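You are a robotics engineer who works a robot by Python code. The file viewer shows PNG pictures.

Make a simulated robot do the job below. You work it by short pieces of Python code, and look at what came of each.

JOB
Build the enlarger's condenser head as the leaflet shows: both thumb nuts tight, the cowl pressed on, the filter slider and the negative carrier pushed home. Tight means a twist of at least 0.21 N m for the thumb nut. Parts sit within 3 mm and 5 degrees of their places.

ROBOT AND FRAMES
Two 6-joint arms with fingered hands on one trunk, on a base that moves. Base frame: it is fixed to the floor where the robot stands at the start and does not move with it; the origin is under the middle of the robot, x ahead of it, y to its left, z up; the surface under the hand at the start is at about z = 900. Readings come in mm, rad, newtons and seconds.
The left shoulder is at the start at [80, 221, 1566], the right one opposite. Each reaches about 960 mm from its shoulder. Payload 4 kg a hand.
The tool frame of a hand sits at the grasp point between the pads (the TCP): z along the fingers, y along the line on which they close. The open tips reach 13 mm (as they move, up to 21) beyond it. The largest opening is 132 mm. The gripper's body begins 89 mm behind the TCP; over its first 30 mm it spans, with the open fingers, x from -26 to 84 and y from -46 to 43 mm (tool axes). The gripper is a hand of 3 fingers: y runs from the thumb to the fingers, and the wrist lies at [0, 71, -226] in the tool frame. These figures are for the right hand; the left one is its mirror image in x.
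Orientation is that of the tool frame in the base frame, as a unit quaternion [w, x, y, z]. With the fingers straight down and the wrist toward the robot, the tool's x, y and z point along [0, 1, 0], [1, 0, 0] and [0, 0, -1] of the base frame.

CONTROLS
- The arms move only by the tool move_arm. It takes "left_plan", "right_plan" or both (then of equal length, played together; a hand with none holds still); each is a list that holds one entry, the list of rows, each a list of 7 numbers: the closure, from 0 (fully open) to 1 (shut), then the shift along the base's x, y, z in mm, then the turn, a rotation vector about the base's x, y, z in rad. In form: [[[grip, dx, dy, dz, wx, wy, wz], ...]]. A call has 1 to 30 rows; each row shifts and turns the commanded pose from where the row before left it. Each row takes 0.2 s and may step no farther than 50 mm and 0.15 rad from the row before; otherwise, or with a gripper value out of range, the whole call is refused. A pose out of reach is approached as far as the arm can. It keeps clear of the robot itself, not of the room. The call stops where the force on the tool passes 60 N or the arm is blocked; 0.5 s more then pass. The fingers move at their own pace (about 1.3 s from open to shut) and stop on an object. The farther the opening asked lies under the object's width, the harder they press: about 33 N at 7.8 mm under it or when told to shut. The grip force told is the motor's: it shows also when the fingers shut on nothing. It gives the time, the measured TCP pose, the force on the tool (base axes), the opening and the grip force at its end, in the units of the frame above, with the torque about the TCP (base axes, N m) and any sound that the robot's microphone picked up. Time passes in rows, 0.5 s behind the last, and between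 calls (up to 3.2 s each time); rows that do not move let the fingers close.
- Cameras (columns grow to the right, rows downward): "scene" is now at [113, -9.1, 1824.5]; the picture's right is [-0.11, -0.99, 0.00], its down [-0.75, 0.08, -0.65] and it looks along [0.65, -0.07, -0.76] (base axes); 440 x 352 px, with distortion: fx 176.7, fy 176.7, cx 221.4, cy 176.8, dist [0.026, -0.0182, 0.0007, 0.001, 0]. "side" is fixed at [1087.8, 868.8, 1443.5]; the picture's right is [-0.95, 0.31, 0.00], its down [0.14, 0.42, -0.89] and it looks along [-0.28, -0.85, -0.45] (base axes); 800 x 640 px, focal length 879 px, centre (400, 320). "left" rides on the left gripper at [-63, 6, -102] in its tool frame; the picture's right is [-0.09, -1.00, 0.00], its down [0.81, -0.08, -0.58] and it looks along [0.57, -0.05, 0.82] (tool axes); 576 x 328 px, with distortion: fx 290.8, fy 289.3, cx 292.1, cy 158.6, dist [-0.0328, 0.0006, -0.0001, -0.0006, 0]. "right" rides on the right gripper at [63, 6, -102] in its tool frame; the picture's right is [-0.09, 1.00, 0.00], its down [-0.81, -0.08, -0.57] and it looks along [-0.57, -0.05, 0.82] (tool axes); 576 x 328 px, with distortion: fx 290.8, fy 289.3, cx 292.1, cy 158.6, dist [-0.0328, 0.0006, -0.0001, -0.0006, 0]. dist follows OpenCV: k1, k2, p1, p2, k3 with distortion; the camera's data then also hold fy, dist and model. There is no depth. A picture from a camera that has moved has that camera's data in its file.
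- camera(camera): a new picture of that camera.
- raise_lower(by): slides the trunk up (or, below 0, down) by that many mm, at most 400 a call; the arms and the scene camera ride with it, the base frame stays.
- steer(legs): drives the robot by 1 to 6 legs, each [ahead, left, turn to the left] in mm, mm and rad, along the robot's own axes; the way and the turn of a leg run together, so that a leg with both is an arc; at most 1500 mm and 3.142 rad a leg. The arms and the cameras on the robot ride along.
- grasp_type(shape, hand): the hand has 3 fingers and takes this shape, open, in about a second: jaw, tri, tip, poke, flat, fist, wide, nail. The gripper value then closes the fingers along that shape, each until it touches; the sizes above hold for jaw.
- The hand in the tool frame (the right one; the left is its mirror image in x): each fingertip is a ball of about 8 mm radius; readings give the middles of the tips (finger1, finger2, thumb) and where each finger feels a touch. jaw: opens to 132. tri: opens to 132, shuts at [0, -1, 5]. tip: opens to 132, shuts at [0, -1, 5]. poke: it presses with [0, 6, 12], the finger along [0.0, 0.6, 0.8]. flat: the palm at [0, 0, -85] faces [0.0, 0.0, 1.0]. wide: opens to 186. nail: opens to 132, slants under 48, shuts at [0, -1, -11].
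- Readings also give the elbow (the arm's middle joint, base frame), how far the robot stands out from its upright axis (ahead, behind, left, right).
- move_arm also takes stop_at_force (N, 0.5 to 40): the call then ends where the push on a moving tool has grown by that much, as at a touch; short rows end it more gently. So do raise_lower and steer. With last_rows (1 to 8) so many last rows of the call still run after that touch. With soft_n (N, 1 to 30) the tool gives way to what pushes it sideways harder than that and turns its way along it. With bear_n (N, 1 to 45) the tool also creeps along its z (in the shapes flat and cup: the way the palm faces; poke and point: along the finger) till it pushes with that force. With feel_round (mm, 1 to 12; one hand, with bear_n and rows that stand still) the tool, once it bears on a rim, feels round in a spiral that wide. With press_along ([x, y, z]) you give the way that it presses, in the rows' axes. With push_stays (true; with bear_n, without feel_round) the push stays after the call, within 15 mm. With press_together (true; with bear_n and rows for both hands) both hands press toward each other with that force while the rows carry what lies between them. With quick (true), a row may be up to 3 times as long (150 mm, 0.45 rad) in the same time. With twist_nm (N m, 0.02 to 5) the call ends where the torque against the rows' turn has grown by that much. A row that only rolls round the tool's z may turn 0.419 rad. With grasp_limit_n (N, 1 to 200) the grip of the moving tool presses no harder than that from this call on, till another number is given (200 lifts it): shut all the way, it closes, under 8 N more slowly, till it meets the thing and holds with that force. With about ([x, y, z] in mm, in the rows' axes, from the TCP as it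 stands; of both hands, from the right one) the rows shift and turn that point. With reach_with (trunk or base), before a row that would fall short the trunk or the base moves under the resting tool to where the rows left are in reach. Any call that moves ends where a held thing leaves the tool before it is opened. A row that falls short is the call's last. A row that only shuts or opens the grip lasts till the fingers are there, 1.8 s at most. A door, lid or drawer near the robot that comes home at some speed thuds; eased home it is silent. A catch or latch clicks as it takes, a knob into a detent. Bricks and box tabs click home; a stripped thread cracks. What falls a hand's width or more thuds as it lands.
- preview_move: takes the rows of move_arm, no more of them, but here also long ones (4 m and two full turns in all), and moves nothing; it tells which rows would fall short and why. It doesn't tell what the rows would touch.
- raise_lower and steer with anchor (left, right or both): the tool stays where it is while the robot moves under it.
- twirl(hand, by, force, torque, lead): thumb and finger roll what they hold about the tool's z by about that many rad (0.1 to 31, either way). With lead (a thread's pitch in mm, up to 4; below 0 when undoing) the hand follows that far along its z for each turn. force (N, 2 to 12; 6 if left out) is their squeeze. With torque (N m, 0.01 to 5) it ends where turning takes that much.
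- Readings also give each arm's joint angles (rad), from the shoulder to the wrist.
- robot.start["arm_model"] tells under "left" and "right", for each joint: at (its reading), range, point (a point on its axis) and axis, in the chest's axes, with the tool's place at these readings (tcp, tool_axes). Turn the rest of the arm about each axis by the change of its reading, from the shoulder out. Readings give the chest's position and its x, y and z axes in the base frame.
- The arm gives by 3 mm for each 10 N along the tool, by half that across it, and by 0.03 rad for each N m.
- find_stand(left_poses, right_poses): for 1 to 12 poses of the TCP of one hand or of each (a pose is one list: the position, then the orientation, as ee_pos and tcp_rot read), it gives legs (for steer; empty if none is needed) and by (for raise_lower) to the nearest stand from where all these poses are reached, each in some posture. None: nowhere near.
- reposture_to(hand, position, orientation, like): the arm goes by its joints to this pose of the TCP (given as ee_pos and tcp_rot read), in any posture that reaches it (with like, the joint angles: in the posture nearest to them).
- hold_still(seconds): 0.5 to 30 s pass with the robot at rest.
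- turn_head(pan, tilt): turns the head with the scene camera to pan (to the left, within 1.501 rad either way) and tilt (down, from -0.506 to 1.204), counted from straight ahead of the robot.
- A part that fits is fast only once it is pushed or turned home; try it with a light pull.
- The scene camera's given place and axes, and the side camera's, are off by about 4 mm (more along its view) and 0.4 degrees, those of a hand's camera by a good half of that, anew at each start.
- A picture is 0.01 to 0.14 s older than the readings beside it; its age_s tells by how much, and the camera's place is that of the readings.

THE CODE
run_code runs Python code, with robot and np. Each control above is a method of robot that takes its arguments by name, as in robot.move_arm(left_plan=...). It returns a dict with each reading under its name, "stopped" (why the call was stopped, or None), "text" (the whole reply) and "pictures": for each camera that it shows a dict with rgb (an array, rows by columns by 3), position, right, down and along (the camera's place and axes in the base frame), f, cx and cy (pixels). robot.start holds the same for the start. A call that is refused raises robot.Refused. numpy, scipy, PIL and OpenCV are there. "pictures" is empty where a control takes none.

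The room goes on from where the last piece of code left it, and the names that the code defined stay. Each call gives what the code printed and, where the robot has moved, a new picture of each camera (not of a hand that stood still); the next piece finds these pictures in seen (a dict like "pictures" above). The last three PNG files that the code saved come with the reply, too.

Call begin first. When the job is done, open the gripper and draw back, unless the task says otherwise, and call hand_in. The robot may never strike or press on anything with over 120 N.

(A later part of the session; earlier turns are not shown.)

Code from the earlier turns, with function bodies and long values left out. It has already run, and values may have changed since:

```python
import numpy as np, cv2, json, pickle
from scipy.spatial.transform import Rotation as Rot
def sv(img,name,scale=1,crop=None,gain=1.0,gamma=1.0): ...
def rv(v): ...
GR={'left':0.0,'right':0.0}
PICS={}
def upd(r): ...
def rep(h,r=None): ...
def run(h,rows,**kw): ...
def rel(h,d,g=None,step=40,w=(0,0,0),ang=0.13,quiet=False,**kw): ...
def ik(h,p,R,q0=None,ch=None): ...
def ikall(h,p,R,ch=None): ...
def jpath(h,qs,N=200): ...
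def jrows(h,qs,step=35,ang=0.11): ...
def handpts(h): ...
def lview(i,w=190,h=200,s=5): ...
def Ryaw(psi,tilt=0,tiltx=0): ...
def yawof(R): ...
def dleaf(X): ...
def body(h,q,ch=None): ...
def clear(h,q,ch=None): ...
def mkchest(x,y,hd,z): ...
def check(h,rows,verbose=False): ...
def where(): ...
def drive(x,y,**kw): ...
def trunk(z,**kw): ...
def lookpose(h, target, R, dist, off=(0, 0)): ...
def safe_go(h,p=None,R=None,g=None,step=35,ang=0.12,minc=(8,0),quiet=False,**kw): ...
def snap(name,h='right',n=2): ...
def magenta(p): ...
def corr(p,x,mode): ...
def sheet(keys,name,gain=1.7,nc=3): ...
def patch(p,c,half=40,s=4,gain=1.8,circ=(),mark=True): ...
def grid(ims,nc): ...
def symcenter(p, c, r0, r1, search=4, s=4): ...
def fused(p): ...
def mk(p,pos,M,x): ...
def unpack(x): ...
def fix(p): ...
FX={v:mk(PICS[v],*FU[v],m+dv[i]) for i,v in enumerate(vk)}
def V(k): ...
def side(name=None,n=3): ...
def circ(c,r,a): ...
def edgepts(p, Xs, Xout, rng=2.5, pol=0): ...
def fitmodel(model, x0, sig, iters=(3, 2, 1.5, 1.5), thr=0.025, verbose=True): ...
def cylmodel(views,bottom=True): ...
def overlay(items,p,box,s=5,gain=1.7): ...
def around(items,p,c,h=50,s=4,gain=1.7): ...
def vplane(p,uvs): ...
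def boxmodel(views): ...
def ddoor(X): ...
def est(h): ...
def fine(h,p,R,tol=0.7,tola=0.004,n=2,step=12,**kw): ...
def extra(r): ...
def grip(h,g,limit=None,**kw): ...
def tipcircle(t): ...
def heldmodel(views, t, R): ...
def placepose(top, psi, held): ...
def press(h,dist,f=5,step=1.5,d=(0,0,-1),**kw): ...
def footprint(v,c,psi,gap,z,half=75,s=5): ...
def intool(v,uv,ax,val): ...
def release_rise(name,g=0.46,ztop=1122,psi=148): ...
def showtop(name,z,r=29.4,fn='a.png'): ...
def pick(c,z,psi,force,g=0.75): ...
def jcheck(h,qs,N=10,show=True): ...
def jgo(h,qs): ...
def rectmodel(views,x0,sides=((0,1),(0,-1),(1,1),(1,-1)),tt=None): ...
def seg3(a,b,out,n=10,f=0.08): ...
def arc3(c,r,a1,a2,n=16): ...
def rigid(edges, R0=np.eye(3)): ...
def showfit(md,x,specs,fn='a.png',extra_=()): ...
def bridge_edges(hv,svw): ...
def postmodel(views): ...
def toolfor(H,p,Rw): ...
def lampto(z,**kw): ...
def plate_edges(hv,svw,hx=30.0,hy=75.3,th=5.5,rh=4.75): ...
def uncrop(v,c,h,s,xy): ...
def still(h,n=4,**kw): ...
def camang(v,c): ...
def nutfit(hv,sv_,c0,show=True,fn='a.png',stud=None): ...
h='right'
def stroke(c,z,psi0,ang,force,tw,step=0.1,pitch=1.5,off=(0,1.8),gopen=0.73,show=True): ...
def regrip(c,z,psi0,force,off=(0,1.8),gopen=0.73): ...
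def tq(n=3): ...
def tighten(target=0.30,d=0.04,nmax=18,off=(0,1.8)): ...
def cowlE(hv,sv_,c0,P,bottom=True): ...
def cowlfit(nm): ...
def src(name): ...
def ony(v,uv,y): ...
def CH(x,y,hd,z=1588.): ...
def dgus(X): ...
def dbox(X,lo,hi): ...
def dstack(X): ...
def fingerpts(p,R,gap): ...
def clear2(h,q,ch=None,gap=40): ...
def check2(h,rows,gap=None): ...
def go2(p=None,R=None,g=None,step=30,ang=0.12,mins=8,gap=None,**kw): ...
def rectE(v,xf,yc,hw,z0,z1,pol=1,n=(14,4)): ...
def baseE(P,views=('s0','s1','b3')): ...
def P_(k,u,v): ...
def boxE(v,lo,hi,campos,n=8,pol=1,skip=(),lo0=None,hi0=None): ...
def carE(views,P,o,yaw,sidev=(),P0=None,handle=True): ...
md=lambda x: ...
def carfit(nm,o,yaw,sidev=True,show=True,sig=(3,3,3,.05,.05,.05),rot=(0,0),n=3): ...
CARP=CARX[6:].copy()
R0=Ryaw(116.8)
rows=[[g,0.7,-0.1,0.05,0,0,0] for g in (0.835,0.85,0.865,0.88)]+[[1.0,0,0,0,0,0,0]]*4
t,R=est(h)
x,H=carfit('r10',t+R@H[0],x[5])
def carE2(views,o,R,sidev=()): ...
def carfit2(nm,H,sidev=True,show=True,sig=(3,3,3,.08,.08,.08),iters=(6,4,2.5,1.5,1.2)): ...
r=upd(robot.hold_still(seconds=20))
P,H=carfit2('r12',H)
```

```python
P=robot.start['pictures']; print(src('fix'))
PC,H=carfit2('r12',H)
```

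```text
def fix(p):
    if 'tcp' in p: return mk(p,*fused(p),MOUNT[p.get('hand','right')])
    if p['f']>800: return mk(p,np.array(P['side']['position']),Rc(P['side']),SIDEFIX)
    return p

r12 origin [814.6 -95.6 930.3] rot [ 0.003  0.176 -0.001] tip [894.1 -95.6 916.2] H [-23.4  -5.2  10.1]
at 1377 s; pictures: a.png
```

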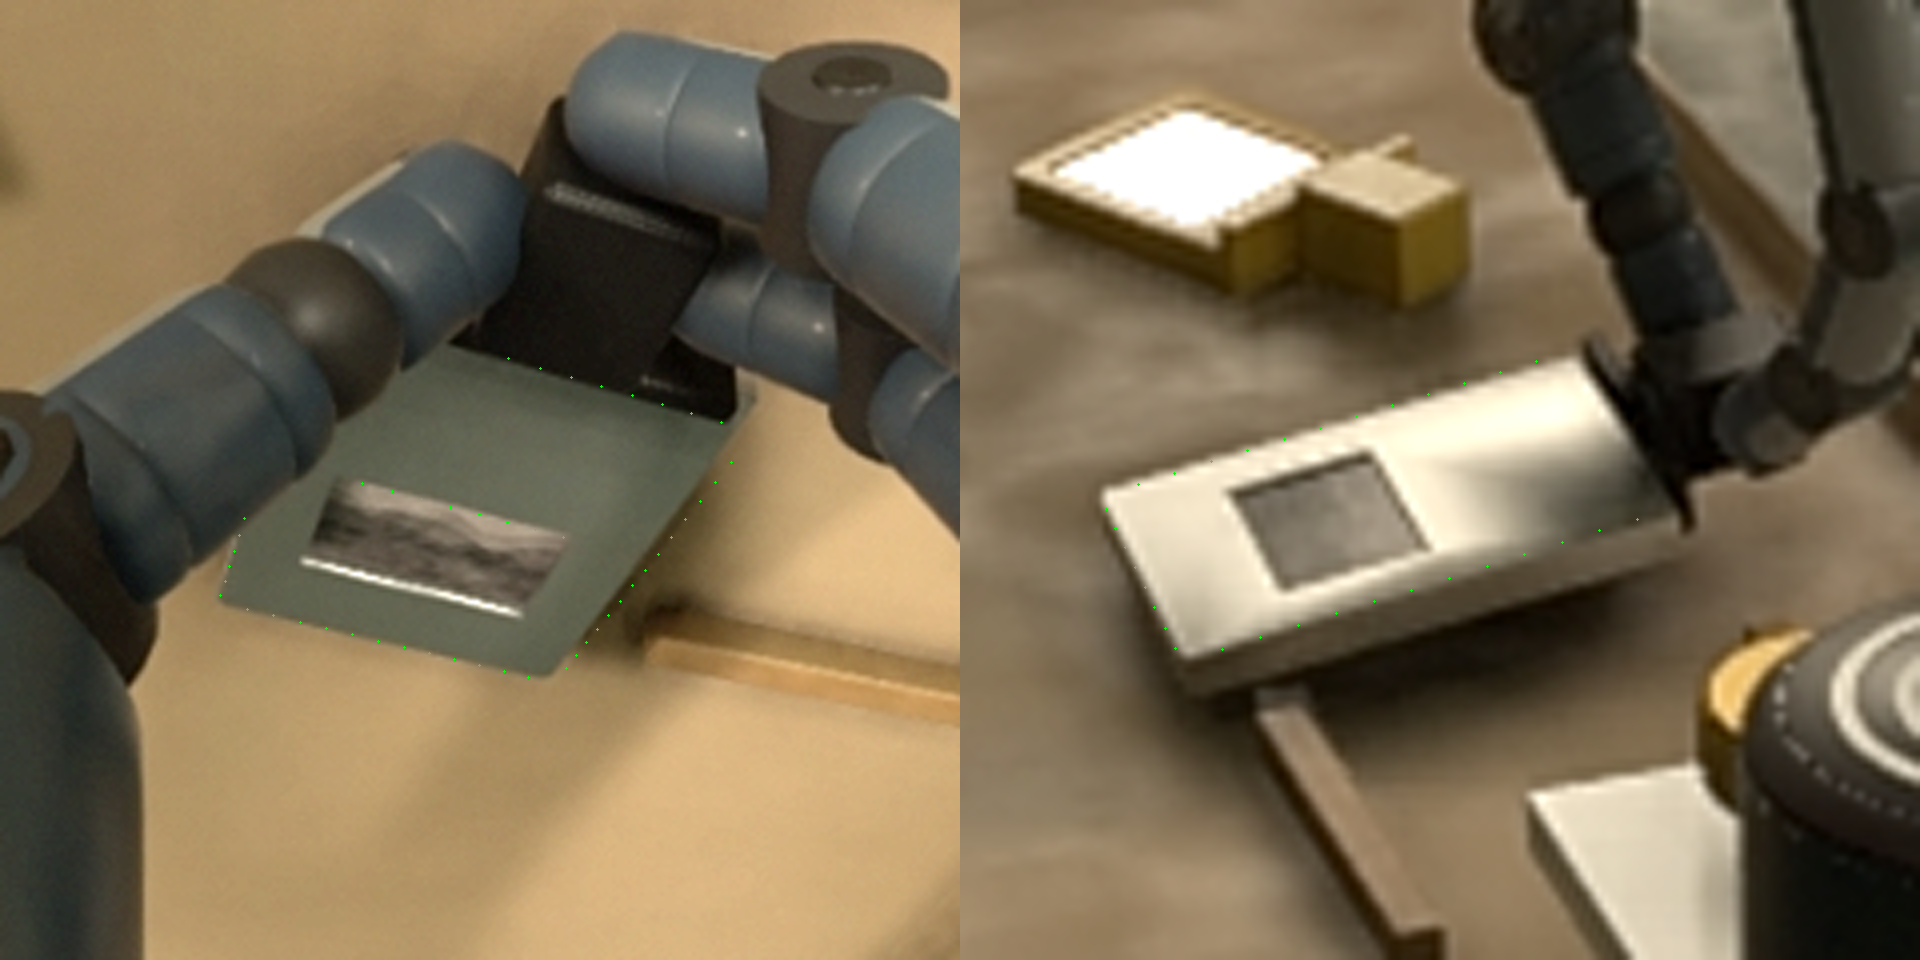

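```python
for bx,by in ((169.5,-170.5),(195,-240),(200,-280)):
    ch=CH(bx,by,0.886,1586.5)
    for p,ps in [((805,-41,958),117),((805,-41,928),117),((805,-35,928),107),((805,-30,928),100),((850,-40,920),90),((850,-45,920),80)]:
        q,e,m=ik(h,np.array(p,float),Ryaw(ps),None,ch); print(bx,by,p,ps,round(e,1),round(m,2),clear2(h,q,ch,gap=30))
```

```text
169.5 -170.5 (805, -41, 958) 117 0.0 0.37 {'leaf': 12, 'gus': 108, 'stack': 199, 'door': 274}
169.5 -170.5 (805, -41, 928) 117 0.0 0.44 {'leaf': 3, 'gus': 96, 'stack': 188, 'door': 274}
169.5 -170.5 (805, -35, 928) 107 0.0 0.35 {'leaf': 4, 'gus': 101, 'stack': 175, 'door': 274}
169.5 -170.5 (805, -30, 928) 100 0.0 0.29 {'leaf': 5, 'gus': 106, 'stack': 166, 'door': 272}
169.5 -170.5 (850, -40, 920) 90 0.0 0.35 {'leaf': 37, 'gus': 145, 'stack': 161, 'door': 215}
169.5 -170.5 (850, -45, 920) 80 0.0 0.3 {'leaf': 46, 'gus': 144, 'stack': 166, 'door': 203}
195 -240 (805, -41, 958) 117 0.0 0.3 {'leaf': 23, 'gus': 108, 'stack': 199, 'door': 274}
195 -240 (805, -41, 928) 117 0.0 0.38 {'leaf': 14, 'gus': 96, 'stack': 188, 'door': 274}
195 -240 (805, -35, 928) 107 0.0 0.3 {'leaf': 18, 'gus': 101, 'stack': 175, 'door': 274}
195 -240 (805, -30, 928) 100 0.0 0.26 {'leaf': 20, 'gus': 106, 'stack': 166, 'door': 272}
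195 -240 (850, -40, 920) 90 0.0 0.37 {'leaf': 64, 'gus': 147, 'stack': 161, 'door': 215}
195 -240 (850, -45, 920) 80 0.0 0.34 {'leaf': 75, 'gus': 144, 'stack': 166, 'door': 203}
200 -280 (805, -41, 958) 117 0.0 0.3 {'leaf': 29, 'gus': 108, 'stack': 199, 'door': 274}
200 -280 (805, -41, 928) 117 0.0 0.39 {'leaf': 20, 'gus': 96, 'stack': 188, 'door': 274}
200 -280 (805, -35, 928) 107 0.0 0.32 {'leaf': 24, 'gus': 101, 'stack': 175, 'door': 274}
200 -280 (805, -30, 928) 100 0.0 0.29 {'leaf': 29, 'gus': 106, 'stack': 166, 'door': 272}
200 -280 (850, -40, 920) 90 6.7 0.18 {'leaf': 80, 'gus': 149, 'stack': 169, 'door': 222}
200 -280 (850, -45, 920) 80 9.4 0.18 {'leaf': 90, 'gus': 145, 'stack': 176, 'door': 213}
at 1377 s; pictures: none, as the robot has not moved
```

```python
rel(h,[0,0,42],step=8)
drive(195,-262)
R0=Ryaw(111)
ok=go2([805,-37,968],R0,step=18,gap=20)
if ok:
    PC,H=carfit2('r13',H)
```

```text
right t 1379.1 pos [ 791.1 -101.8  982.4] z [ 0.  0. -1.] y [-0.446  0.895  0.   ] F [0.6, -0.2, -0.3] T [-0.01, 0.02, -0.02] gap 12.8 gf 16.0 stop None {'right_touch': [[6.1, 4.3, 6.0], [-9.0, 10.1, 5.9], [-2.9, -8.1, 3.0]]}
drive None [196.6, -260.1, 0.884] [197.6, -256.4, 1586.9] [543.0, 290.0, 349.0, 496.0]
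{'leaf': 31, 'gus': 116, 'stack': 195, 'door': 265, 'jm': np.float64(0.22), 'err': np.float64(0.0)}
right t 1383.6 pos [805.7 -41.2 967.6] z [-0.001  0.004 -1.   ] y [-0.358  0.934  0.004] F [-0.6, -1.1, -0.9] T [-0.01, 0.03, 0.01] gap 12.7 gf 15.9 stop None {'right_touch': [[6.5, 4.5, 7.8], [-8.7, 11.6, 4.9], [-3.1, -8.0, 3.6]]}
r13 origin [831.2 -38.  954.4] rot [ 0.018  0.189 -0.081] tip [910.3 -44.4 939.2] H [-25.   -7.4  13.5]
at 1384 s; pictures: scene, right, left, side, a.png
```

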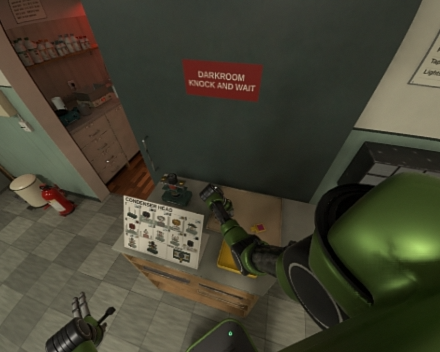

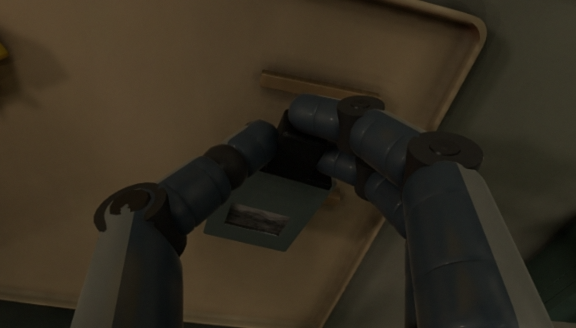

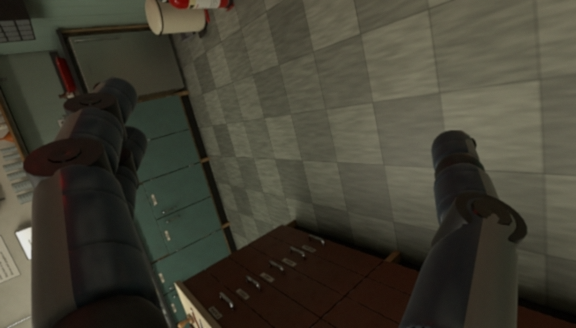

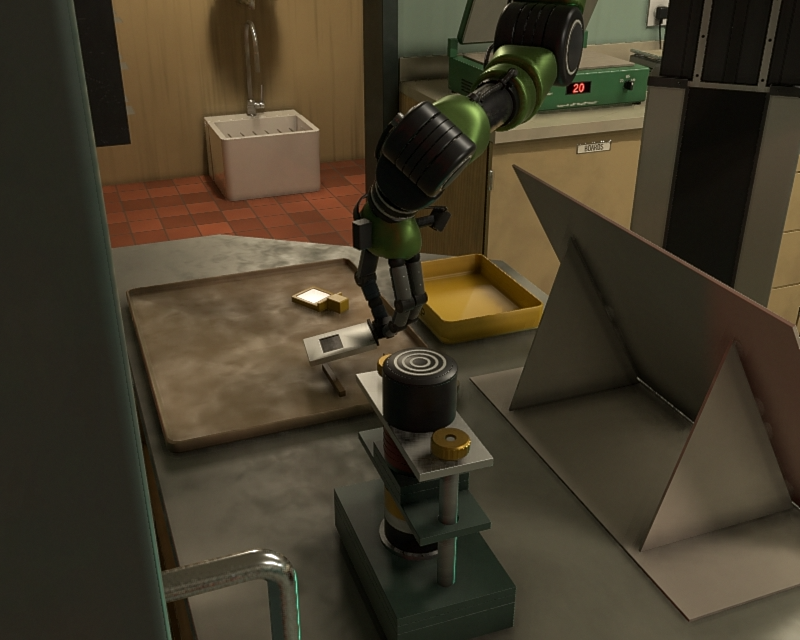

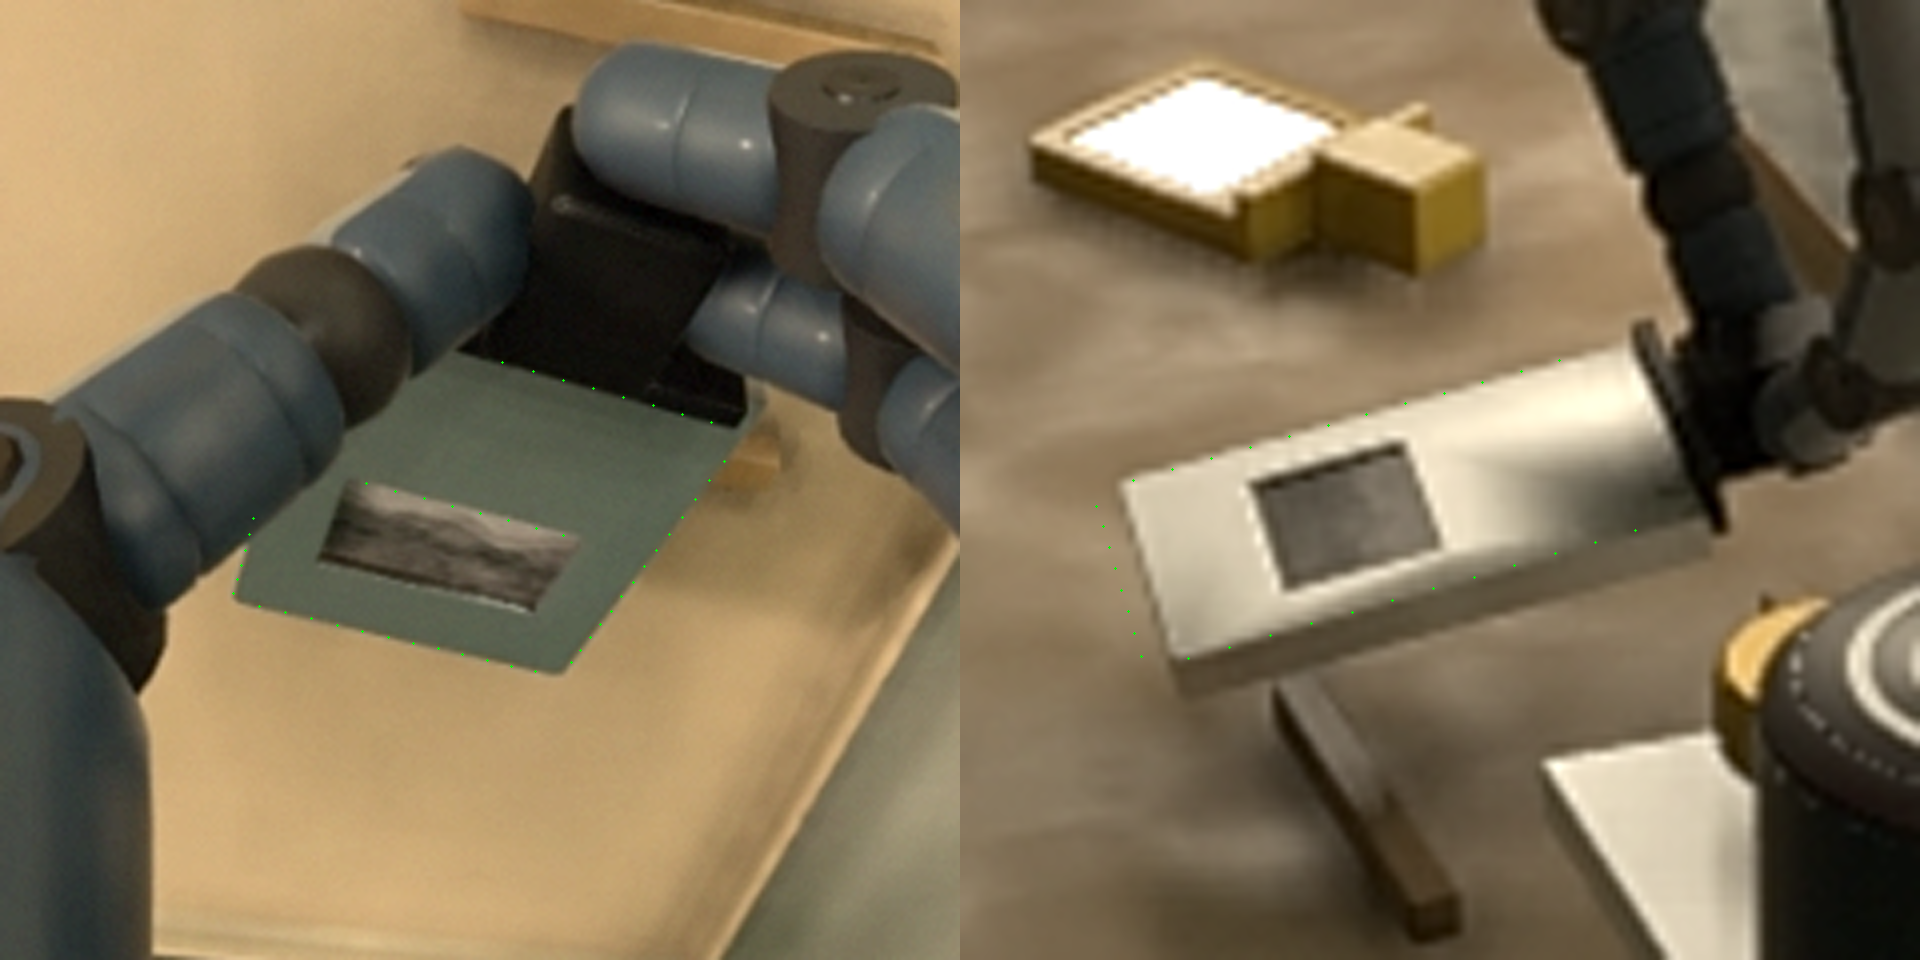

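```python
ok=go2([803.5,-36.5,942],R0,step=8,gap=20)
r,t,R=press(h,18,f=2.5,step=1.0); print(extra(r)); print(still(h))
H=(np.array([-23.5,-6,9.5]),Ryaw(116.5).T@rv([0.0,0.03,0.0]))
PC,H=carfit2('r14',H)
```

```text
{'leaf': 21, 'gus': 102, 'stack': 184, 'door': 274, 'jm': np.float64(0.24), 'err': np.float64(0.0)}
right t 1384.8 pos [801.3 -33.7 942.3] z [-0.001  0.004 -1.   ] y [-0.358  0.934  0.004] F [-0.6, -0.5, -0.2] T [-0.02, 0.02, -0.01] gap 12.7 gf 16.2 stop None {'right_touch': [[6.0, 5.6, 3.5], [-9.0, 10.7, 6.1], [-2.9, -8.1, 3.1]]}
press [803.206 -34.684 929.665] [ 0.002  0.005 -1.   ] F [-0.2, -0.8, 1.2] T [0.0, -0.02, 0.01] stopped in row 15 (right hand): the forc []
['right_ft_force: [-0.2, -0.8, 1.2]', 'right_ft_torque: [0.0, -0.02, 0.01]', 'right_finger_gap: 12.7', 'right_grasp_force: 16.7', 'right_fingertips: [[11.9, 7.9, 3.4], [-11.9, 16.4, 4.9], [0.0, -13.2, 3.0]]', 'right_touch: [[7.2, 4.9, 3.3], [-9.2, 11.8, 4.8], [-2.6, -6.7, 3.2]]', "stopped in row 15 (right hand): the force on the tool changed by as much as was asked; the commanded pose now lies on the row's line, as far along as the tool got"]
(array([-0.06, -0.15,  0.2 ]), array([ 0.  , -0.08,  0.  ]))
r14 origin [828.  -29.4 922.3] rot [-0.003  0.013 -0.102] tip [908.3 -37.7 921.3] H [-25.1  -3.7   7.5]
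at 1389 s; pictures: scene, right, side, a.png
```

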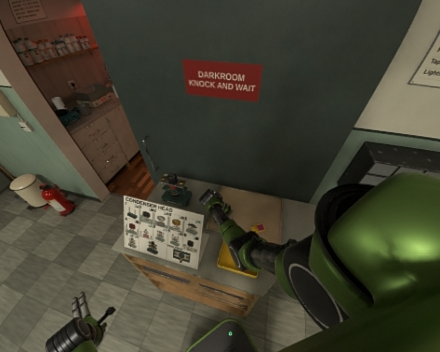

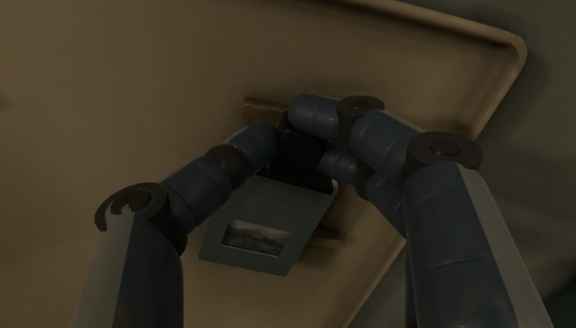

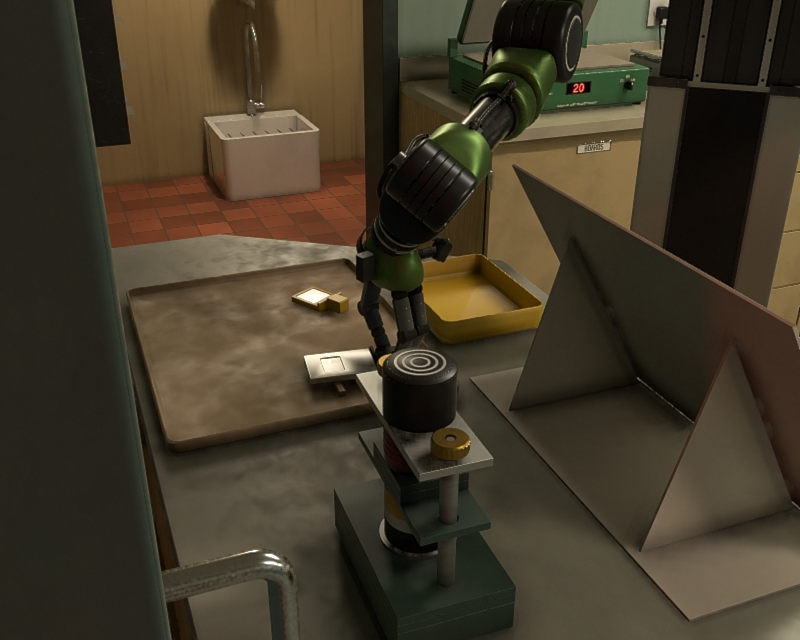

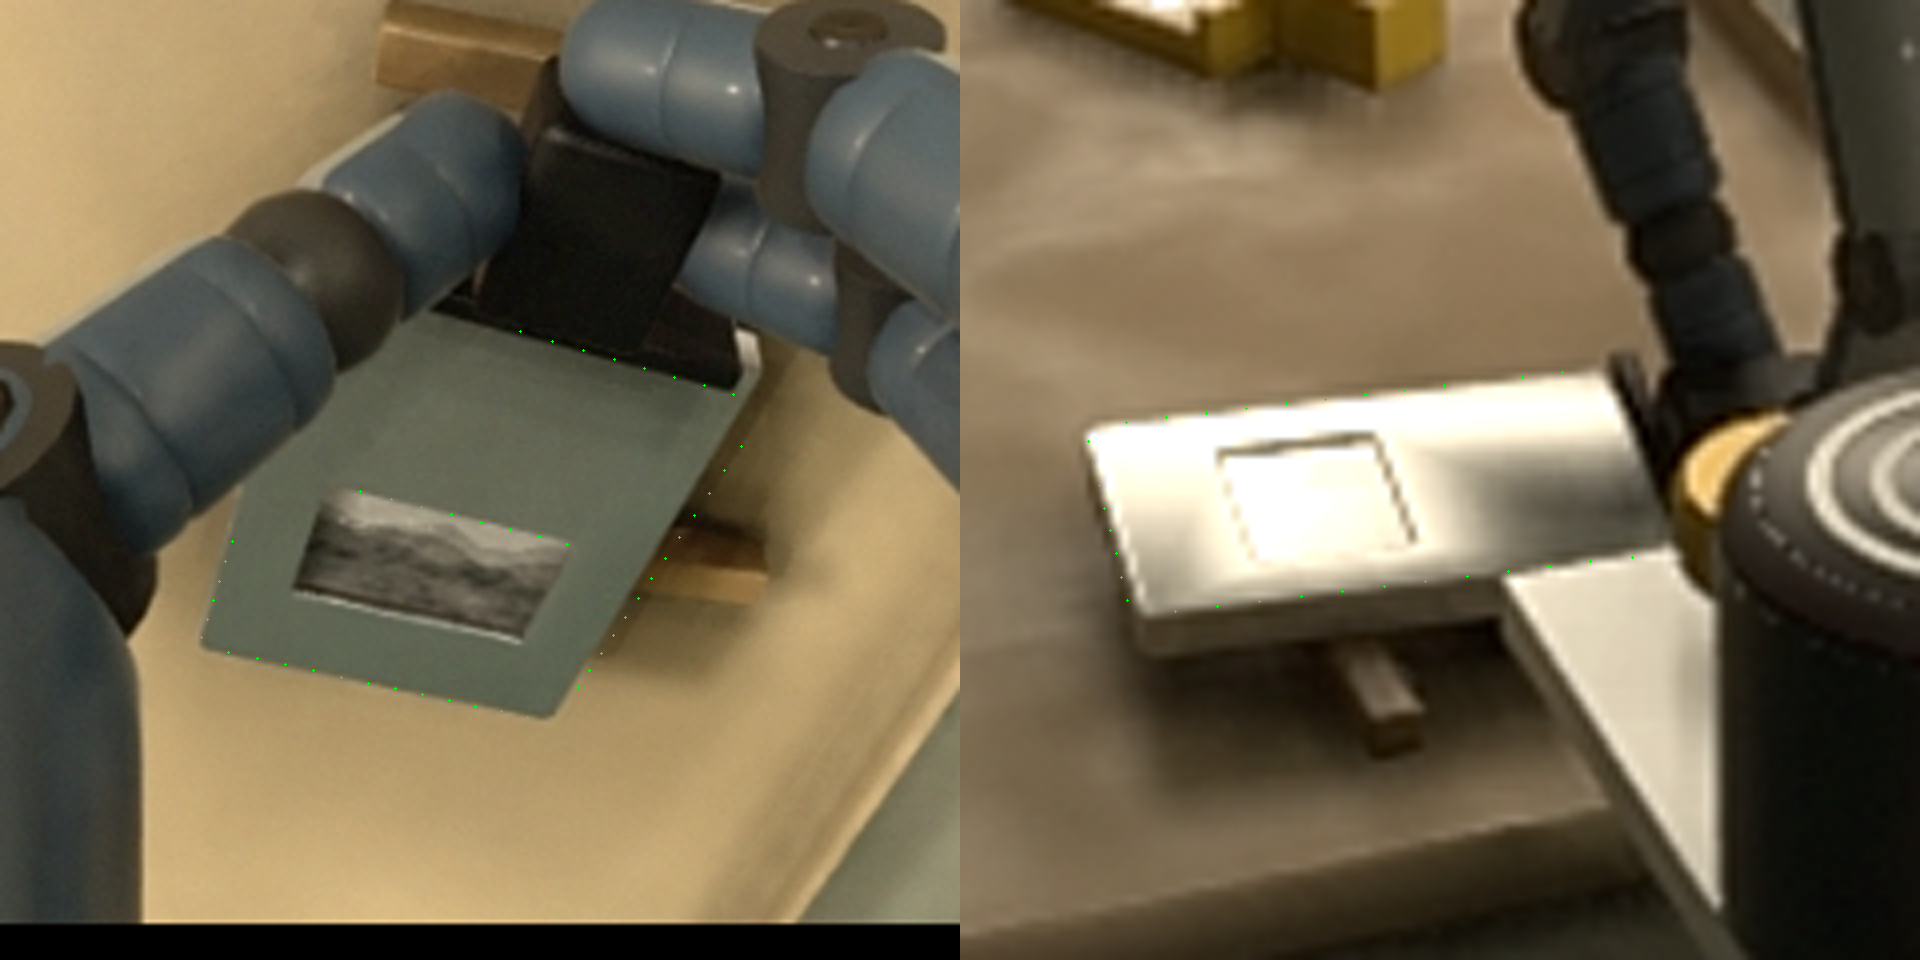

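```python
r=run(h,[[1.0,0,0,-0.5,0,0,0]]*2); print(still(h))
rows=[[g,-0.9,0.1,0.15,0,0,0] for g in (0.88,0.86,0.84,0.82,0.81)]+[[0.81,0,0,0,0,0,0]]*2
r=run(h,rows); rep(h,r)
rel(h,[-2,0,30],step=6)
ok=go2([845,-34,965],Ryaw(86),g=0.42,step=15)
x,H=carfit('r15',[828,-30,919.5],-0.1,sig=(3,3,2,.01,.02,.05))
```

```text
(array([ 0.6 , -0.85,  1.73]), array([-0.01, -0.05,  0.  ]))
right t 1393.5 pos [798.7 -34.  929.6] z [ 0.001  0.004 -1.   ] y [-0.358  0.934  0.004] F [0.1, -0.1, 0.3] T [-0.01, -0.01, -0.01] gap 24.4 gf 0.1 stop None {}
right t 1395.2 pos [797.  -33.5 959.4] z [ 0.001  0.004 -1.   ] y [-0.358  0.934  0.004] F [0.7, 0.6, -0.5] T [0.01, 0.03, 0.02] gap 24.4 gf 0.1 stop None {}
{'leaf': 35, 'gus': 108, 'stack': 172, 'door': 215, 'jm': np.float64(0.16), 'err': np.float64(0.0)}
right t 1396.5 pos [845.3 -33.2 963.3] z [-0.002  0.    -1.   ] y [ 0.07   0.998 -0.   ] F [-0.7, -0.1, 0.4] T [-0.04, 0.0, 0.0] gap 75.4 gf 0.1 stop None {}
[826.687 -31.305 920.104  -0.005  -0.004  -0.074] n 82 of 114 med 0.245
in tool [18.56   0.864 43.582] rot [ 0.005 -0.005  0.004]
at 1397 s; pictures: scene, right, side, a.png
```

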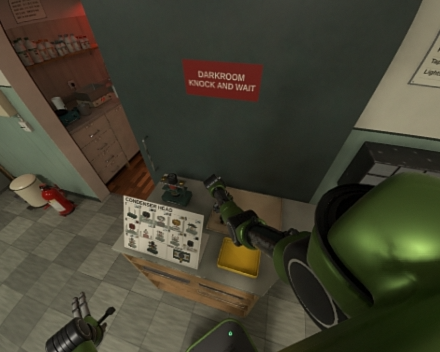

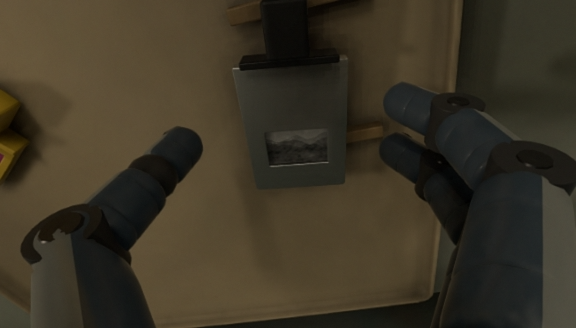

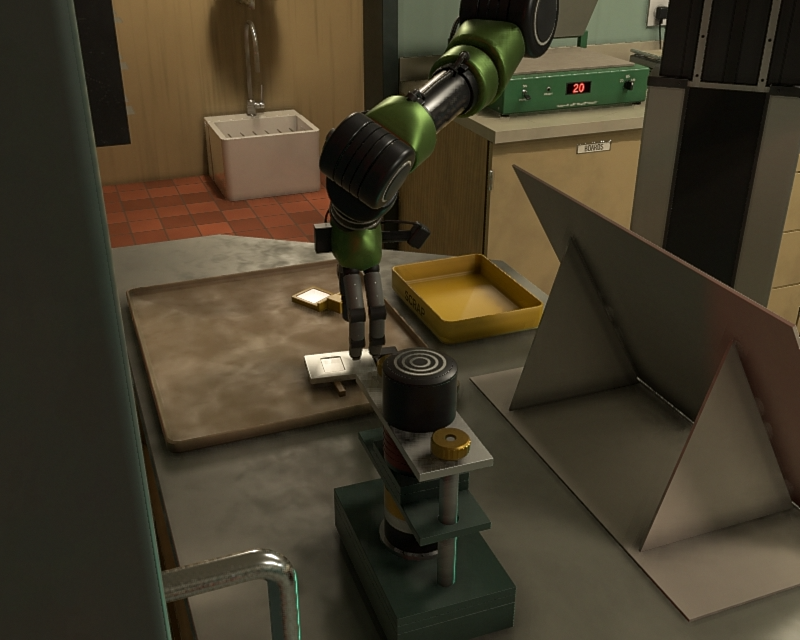

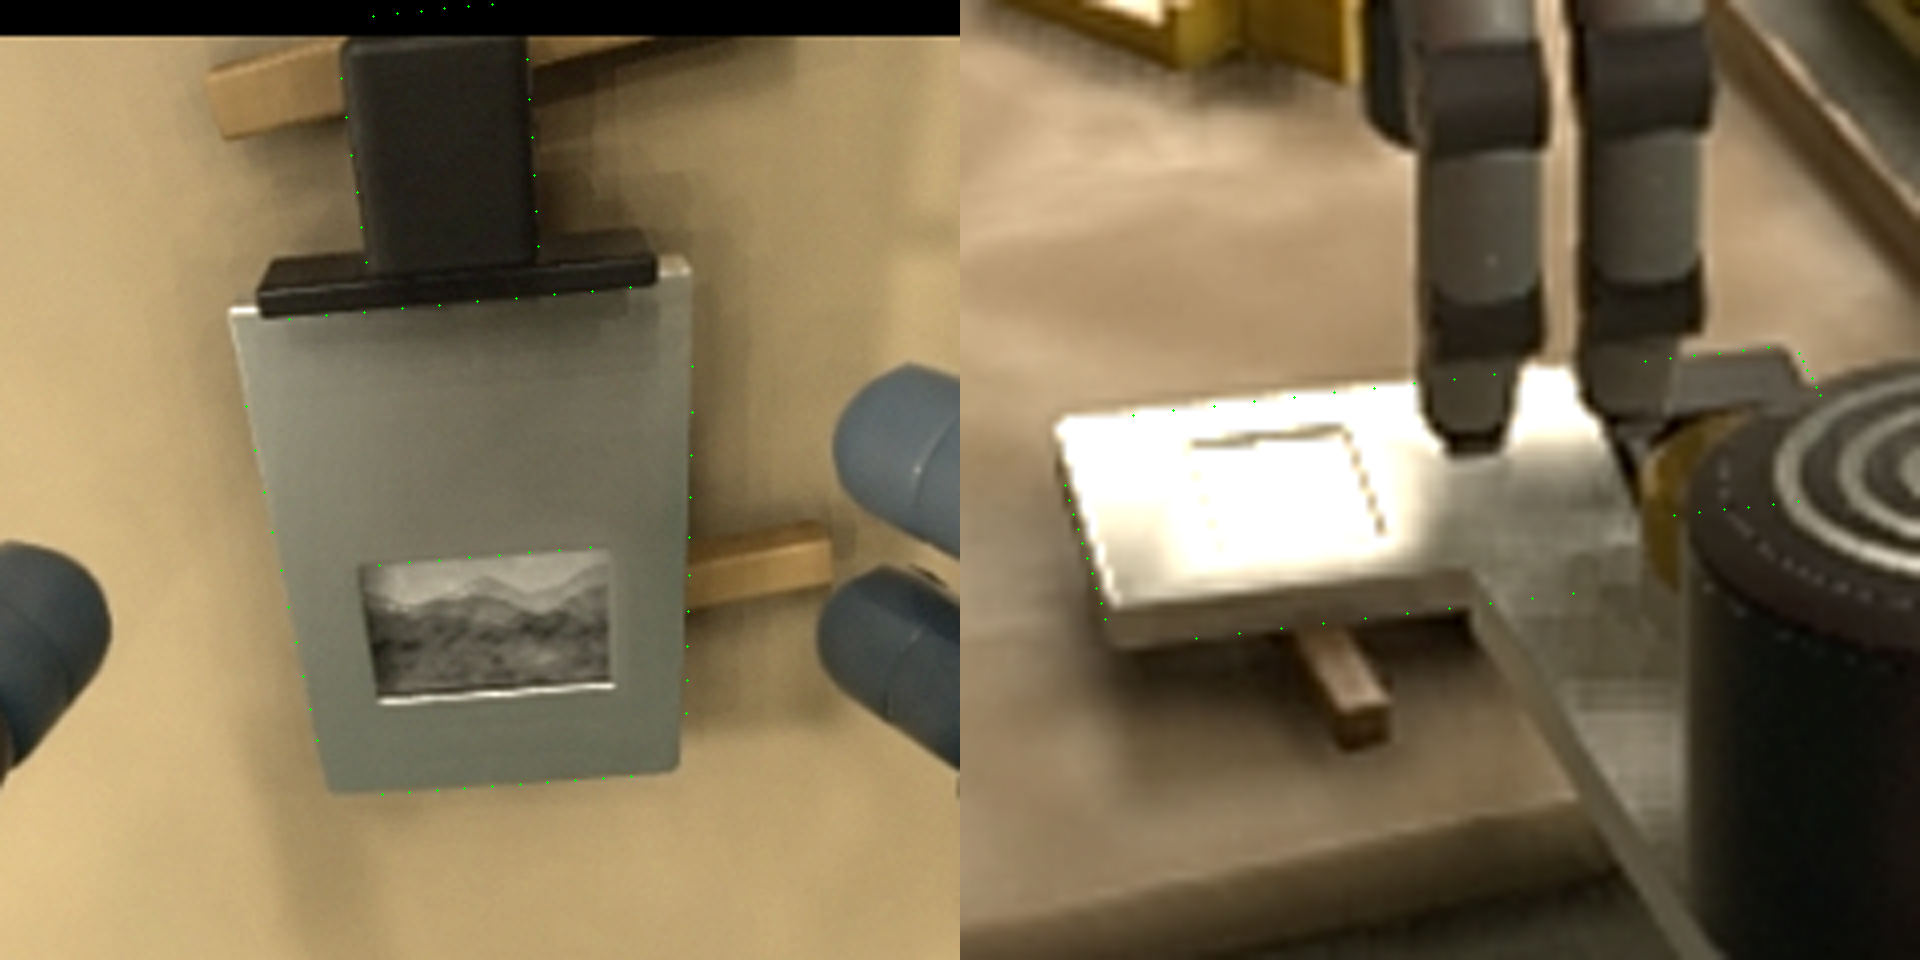

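```python
v=V('r15s'); t,R=est(h)
for uv in [(314,224),(315,253),(333,250),(335,300),(387,300)]:
    X=ony(v,uv,-22.); print(uv,(R.T@(X-t)).round(1))
v2=V('w7s'); t2,R2=V('w7')['tcp'] if 'tcp' in V('w7') else PICS['w7']['tcp']
for uv in [(431,152),(451,150),(432,200),(450,197)]:
    X=ony(v2,uv,314+50.); print(uv,(R2.T@(X-t2)).round(1))
sv(np.hstack([around([],v,t+[0,0,110],90,5,1.8),around([],v2,t2+[0,0,90],150,3,1.8)]),'a.png')
```

```text
(314, 224) [ -47.7   14.9 -142. ]
(315, 253) [ -48.1   14.9 -107.9]
(333, 250) [ -27.6   13.5 -108.9]
(335, 300) [-27.4  13.4 -47.3]
(387, 300) [ 34.9   9.1 -38.1]
(431, 152) [ -51.4   -9.4 -136. ]
(451, 150) [ -51.9    4.  -135.9]
(432, 200) [ -51.    -8.5 -104.5]
(450, 197) [ -51.5    3.8 -105.1]
at 1397 s; pictures: a.png
```

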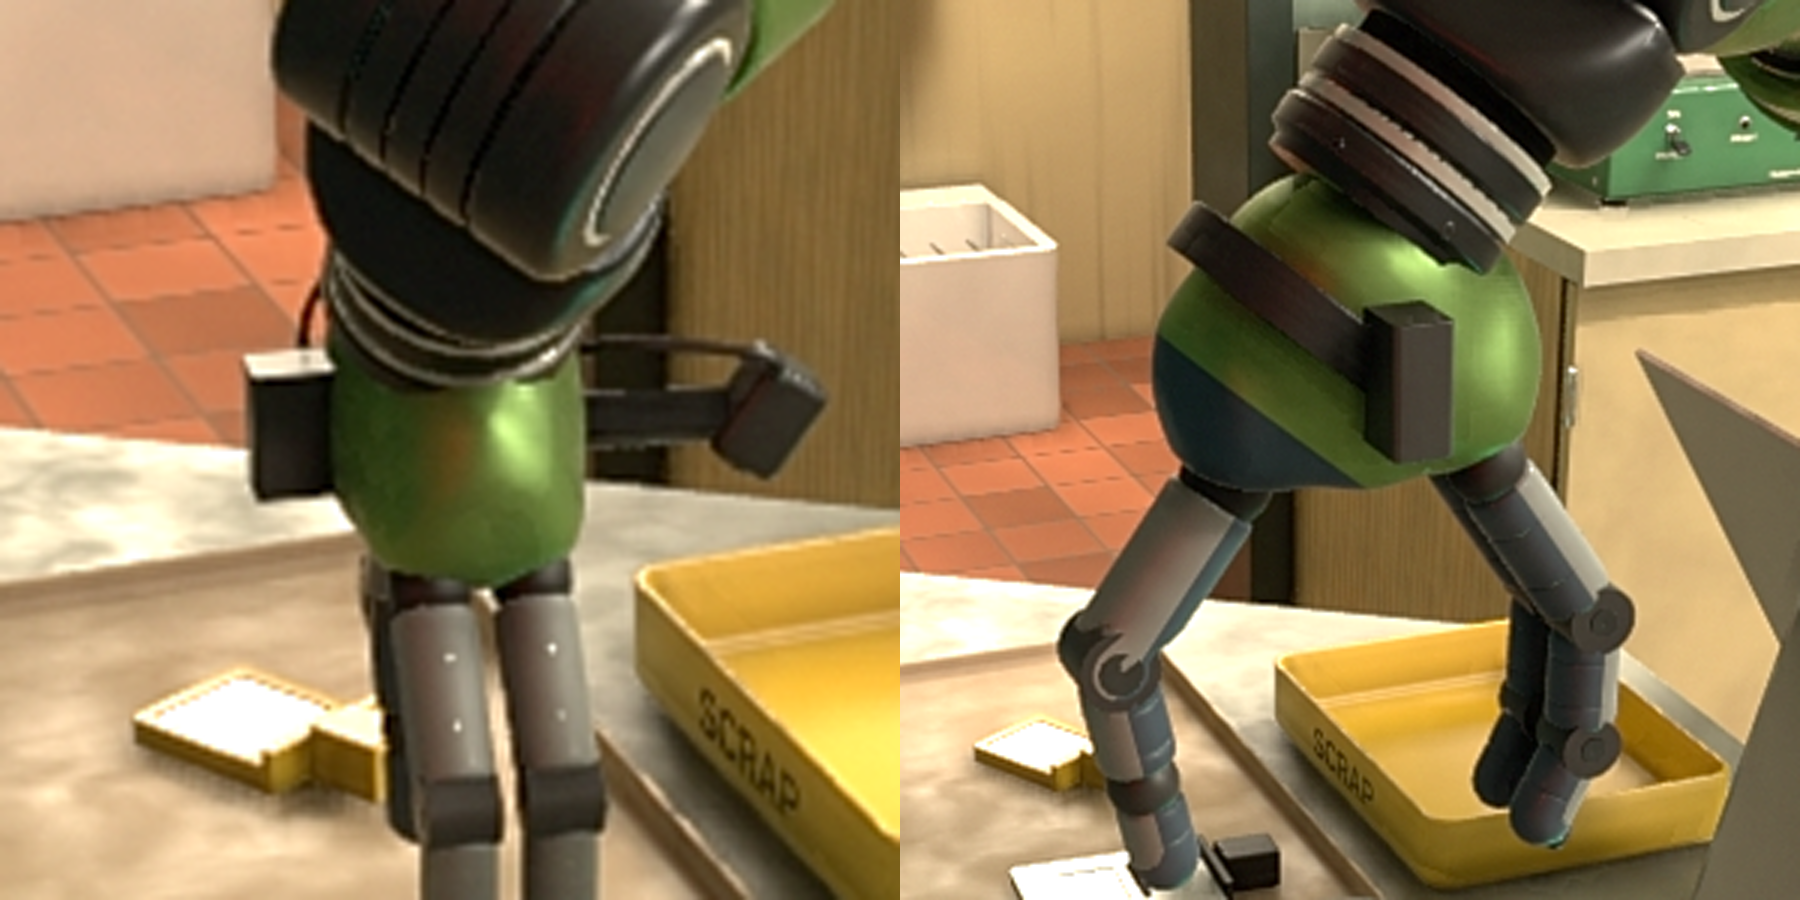

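```python
R0=Ryaw(85.8)
ok=go2([841.7,-32.7,930],R0,g=0.47,step=8)
fine(h,[841.7,-32.7,928],R0,tol=0.6)
r,t,R=press(h,10,f=2.0,step=1.0)
r=run(h,[[0.47,0,0,0.6,0,0,0]]*3); print(est(h)[0],still(h))
r=run(h,[[float(g),0,0,0,0,0,0] for g in (0.5,0.53,0.56,0.6)]+[[1.0,0,0,0,0,0,0]]*4,grasp_limit_n=16); GR[h]=1.0; rep(h,r)
print(extra(r), still(h))
r=run(h,[[1.0,0,0,1.5,0,0,0]]*6); rep(h,r); print(still(h,8))
t,R=est(h)
x,H=carfit('r16',t+R@np.array([15,0.5,2]),-0.074)
```

```text
{'leaf': 69, 'gus': 135, 'stack': 157, 'door': 215, 'jm': np.float64(0.19), 'err': np.float64(0.0)}
right t 1398.0 pos [842.6 -34.1 932.6] z [-0.002  0.    -1.   ] y [ 0.068  0.998 -0.   ] F [0.2, 0.2, 0.9] T [0.02, 0.02, -0.03] gap 68.7 gf 0.0 stop None {}
fine [841.972 -34.223 927.07 ] err [ 0.272 -1.523 -0.93 ] ang mrad [ 0.234 -4.634 -4.009] F [-0.2, -0.3, 0.6]
press [841.608 -33.672 920.3  ] [ 0.004  0.002 -1.   ] F [0.7, -0.9, 1.1] T [0.07, -0.03, 0.02] stopped in row 10 (right hand): the forc []
[842.238 -33.469 920.812] (array([0.1 , 0.05, 0.11]), array([0.  , 0.02, 0.  ]))
right t 1406.9 pos [840.8 -34.8 922.5] z [ 0.006  0.002 -1.   ] y [0.076 0.997 0.002] F [-0.4, -0.5, 0.2] T [0.01, 0.01, -0.01] gap 53.8 gf 15.9 stop None {'right_touch': [[11.4, 29.3, 5.0], [-12.5, 29.8, 5.0], [-0.3, -27.9, 2.1]]}
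['right_ft_force: [-0.4, -0.5, 0.2]', 'right_mean force: [-0.02, -0.13, 0.12]', 'right_ft_torque: [0.01, 0.01, -0.01]', 'right_finger_gap: 53.8', 'right_grasp_force: 15.9', 'right_fingertips: [[11.2, 36.4, 4.6], [-11.4, 36.1, 4.8], [-0.5, -33.8, 2.9]]', 'right_touch: [[11.4, 29.3, 5.0], [-12.5, 29.8, 5.0], [-0.3, -27.9, 2.1]]'] (array([ 0.11,  0.16, -0.09]), array([ 0.03, -0.05, -0.02]))
right t 1409.7 pos [841.2 -33.7 931.3] z [ 0.004  0.002 -1.   ] y [0.076 0.997 0.002] F [-0.7, 0.1, -1.0] T [0.01, 0.01, 0.02] gap 53.8 gf 15.8 stop None {'right_touch': [[11.7, 29.6, 4.7], [-12.1, 29.8, 5.0], [0.0, -28.2, 2.8]]}
(array([ 0.05, -0.1 , -1.06]), array([ 0.02, -0.02, -0.02]))
[827.819 -30.742 931.318  -0.003   0.014  -0.071] n 87 of 114 med 0.2
in tool [13.812  1.316  0.647] rot [ 0.005  0.018 -0.005]
at 1411 s; pictures: scene, right, side, a.png
```

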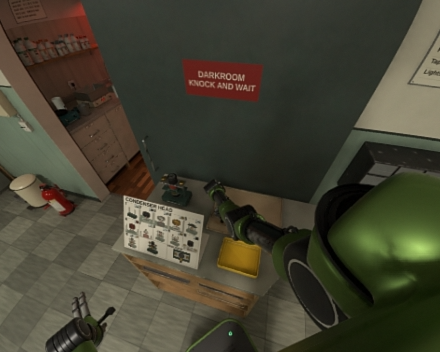

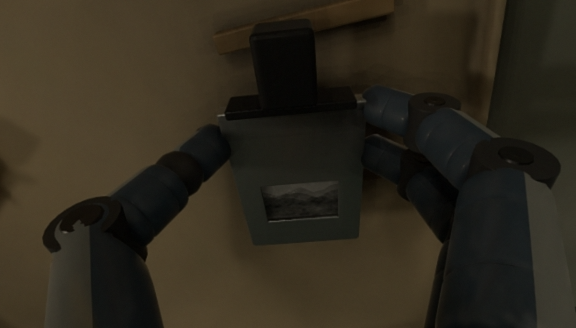

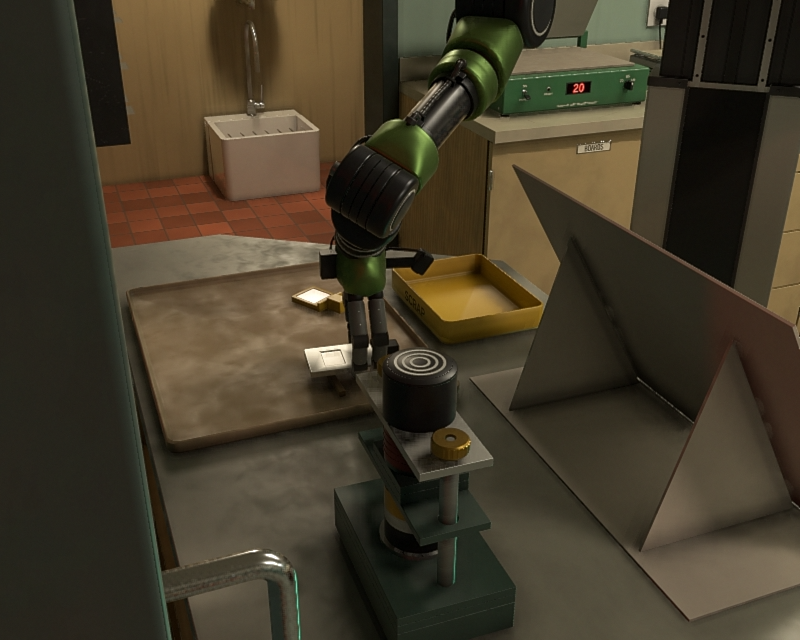

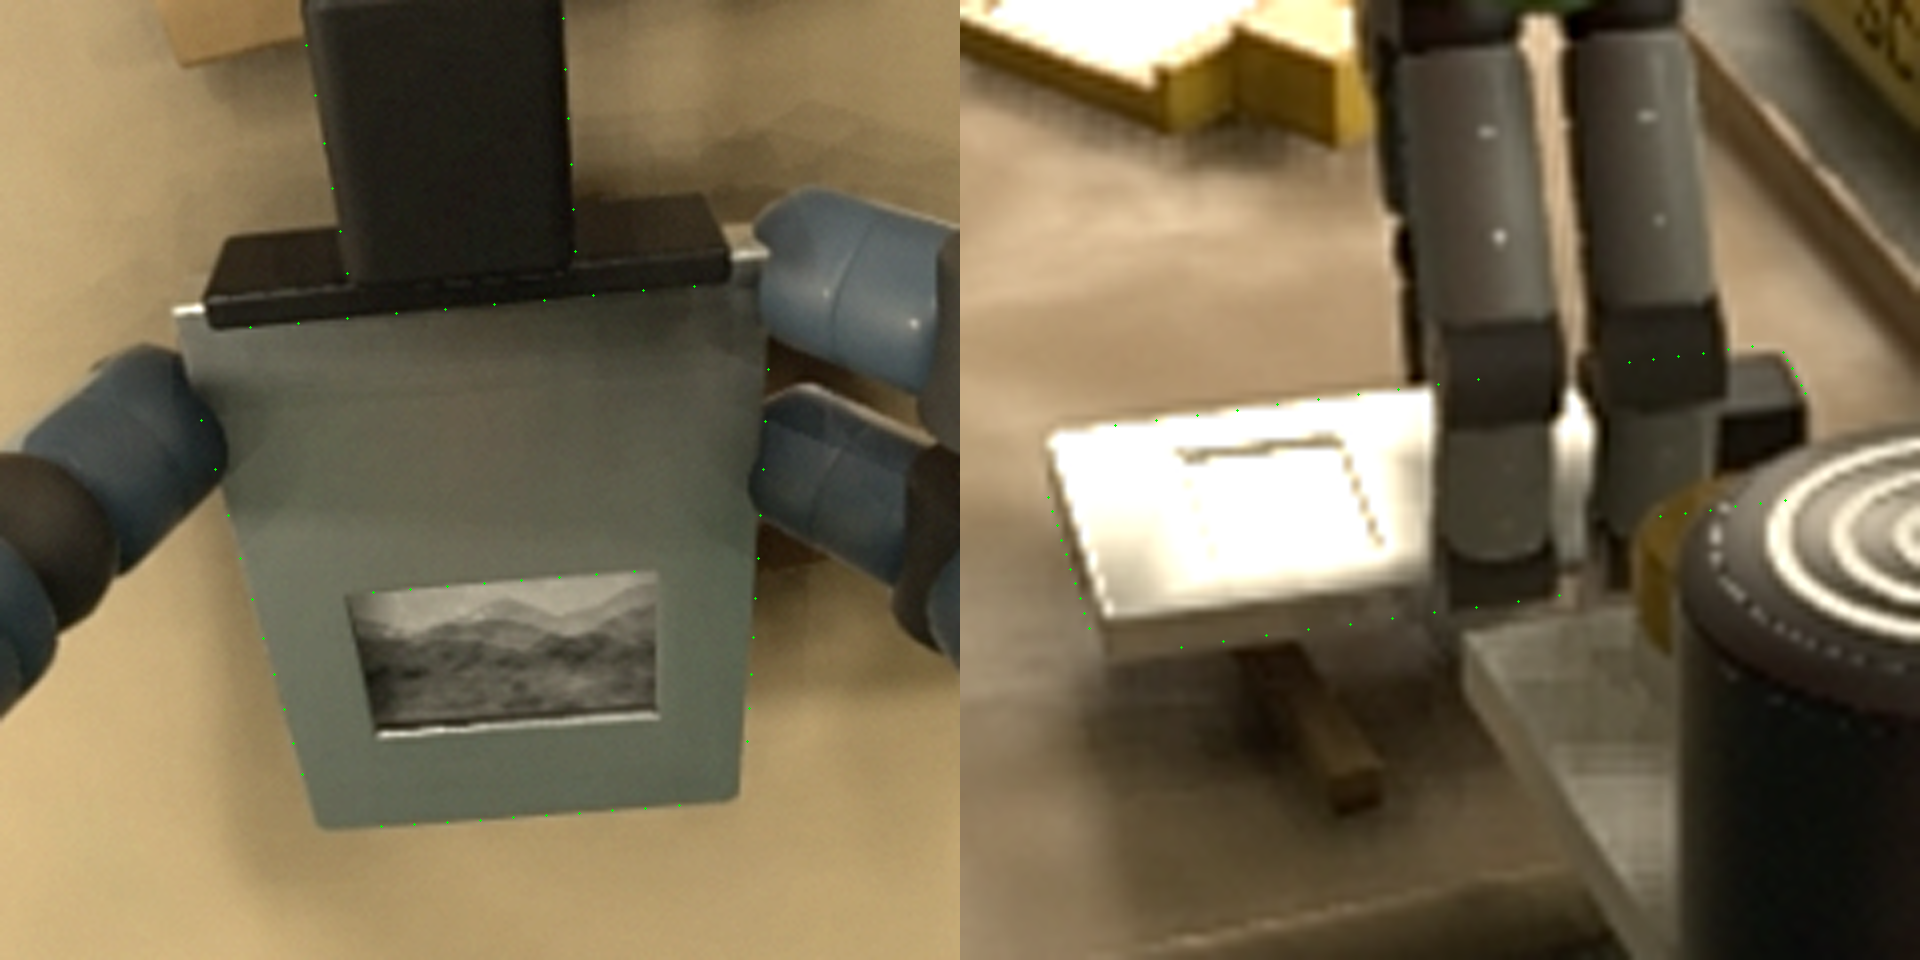

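```python
r=upd(robot.hold_still(seconds=30)); print(extra(r))
t,R=est(h)
x,H=carfit('r17',t+R@H[0],-0.074,show=False)
A_=V('r16')['rgb'][60:270,190:400].astype(float); B_=V('r17')['rgb'][60:270,190:400].astype(float)
sv(np.hstack([np.dstack([A_[...,1],B_[...,1],B_[...,1]]),np.abs(A_-B_)*4]).clip(0,255).astype(np.uint8),'a.png',scale=4,gain=3)
```

```text
['right_ft_force: [0.2, 0.1, 0.0]', 'right_mean force: [-0.01, -0.04, -0.99]', 'right_ft_torque: [-0.02, 0.04, 0.01]', 'right_finger_gap: 53.8', 'right_grasp_force: 16.3', 'right_fingertips: [[11.6, 35.1, 5.2], [-11.6, 35.1, 4.6], [-0.5, -33.8, 2.9]]', 'right_touch: [[12.4, 29.8, 5.1], [-12.5, 29.9, 5.4], [-0.3, -28.5, 2.6]]']
[827.829 -31.16  931.251   0.004   0.014  -0.069] n 88 of 114 med 0.185
in tool [13.77   0.9    0.713] rot [-0.002  0.019 -0.007]
at 1441 s; pictures: scene, side, a.png
```

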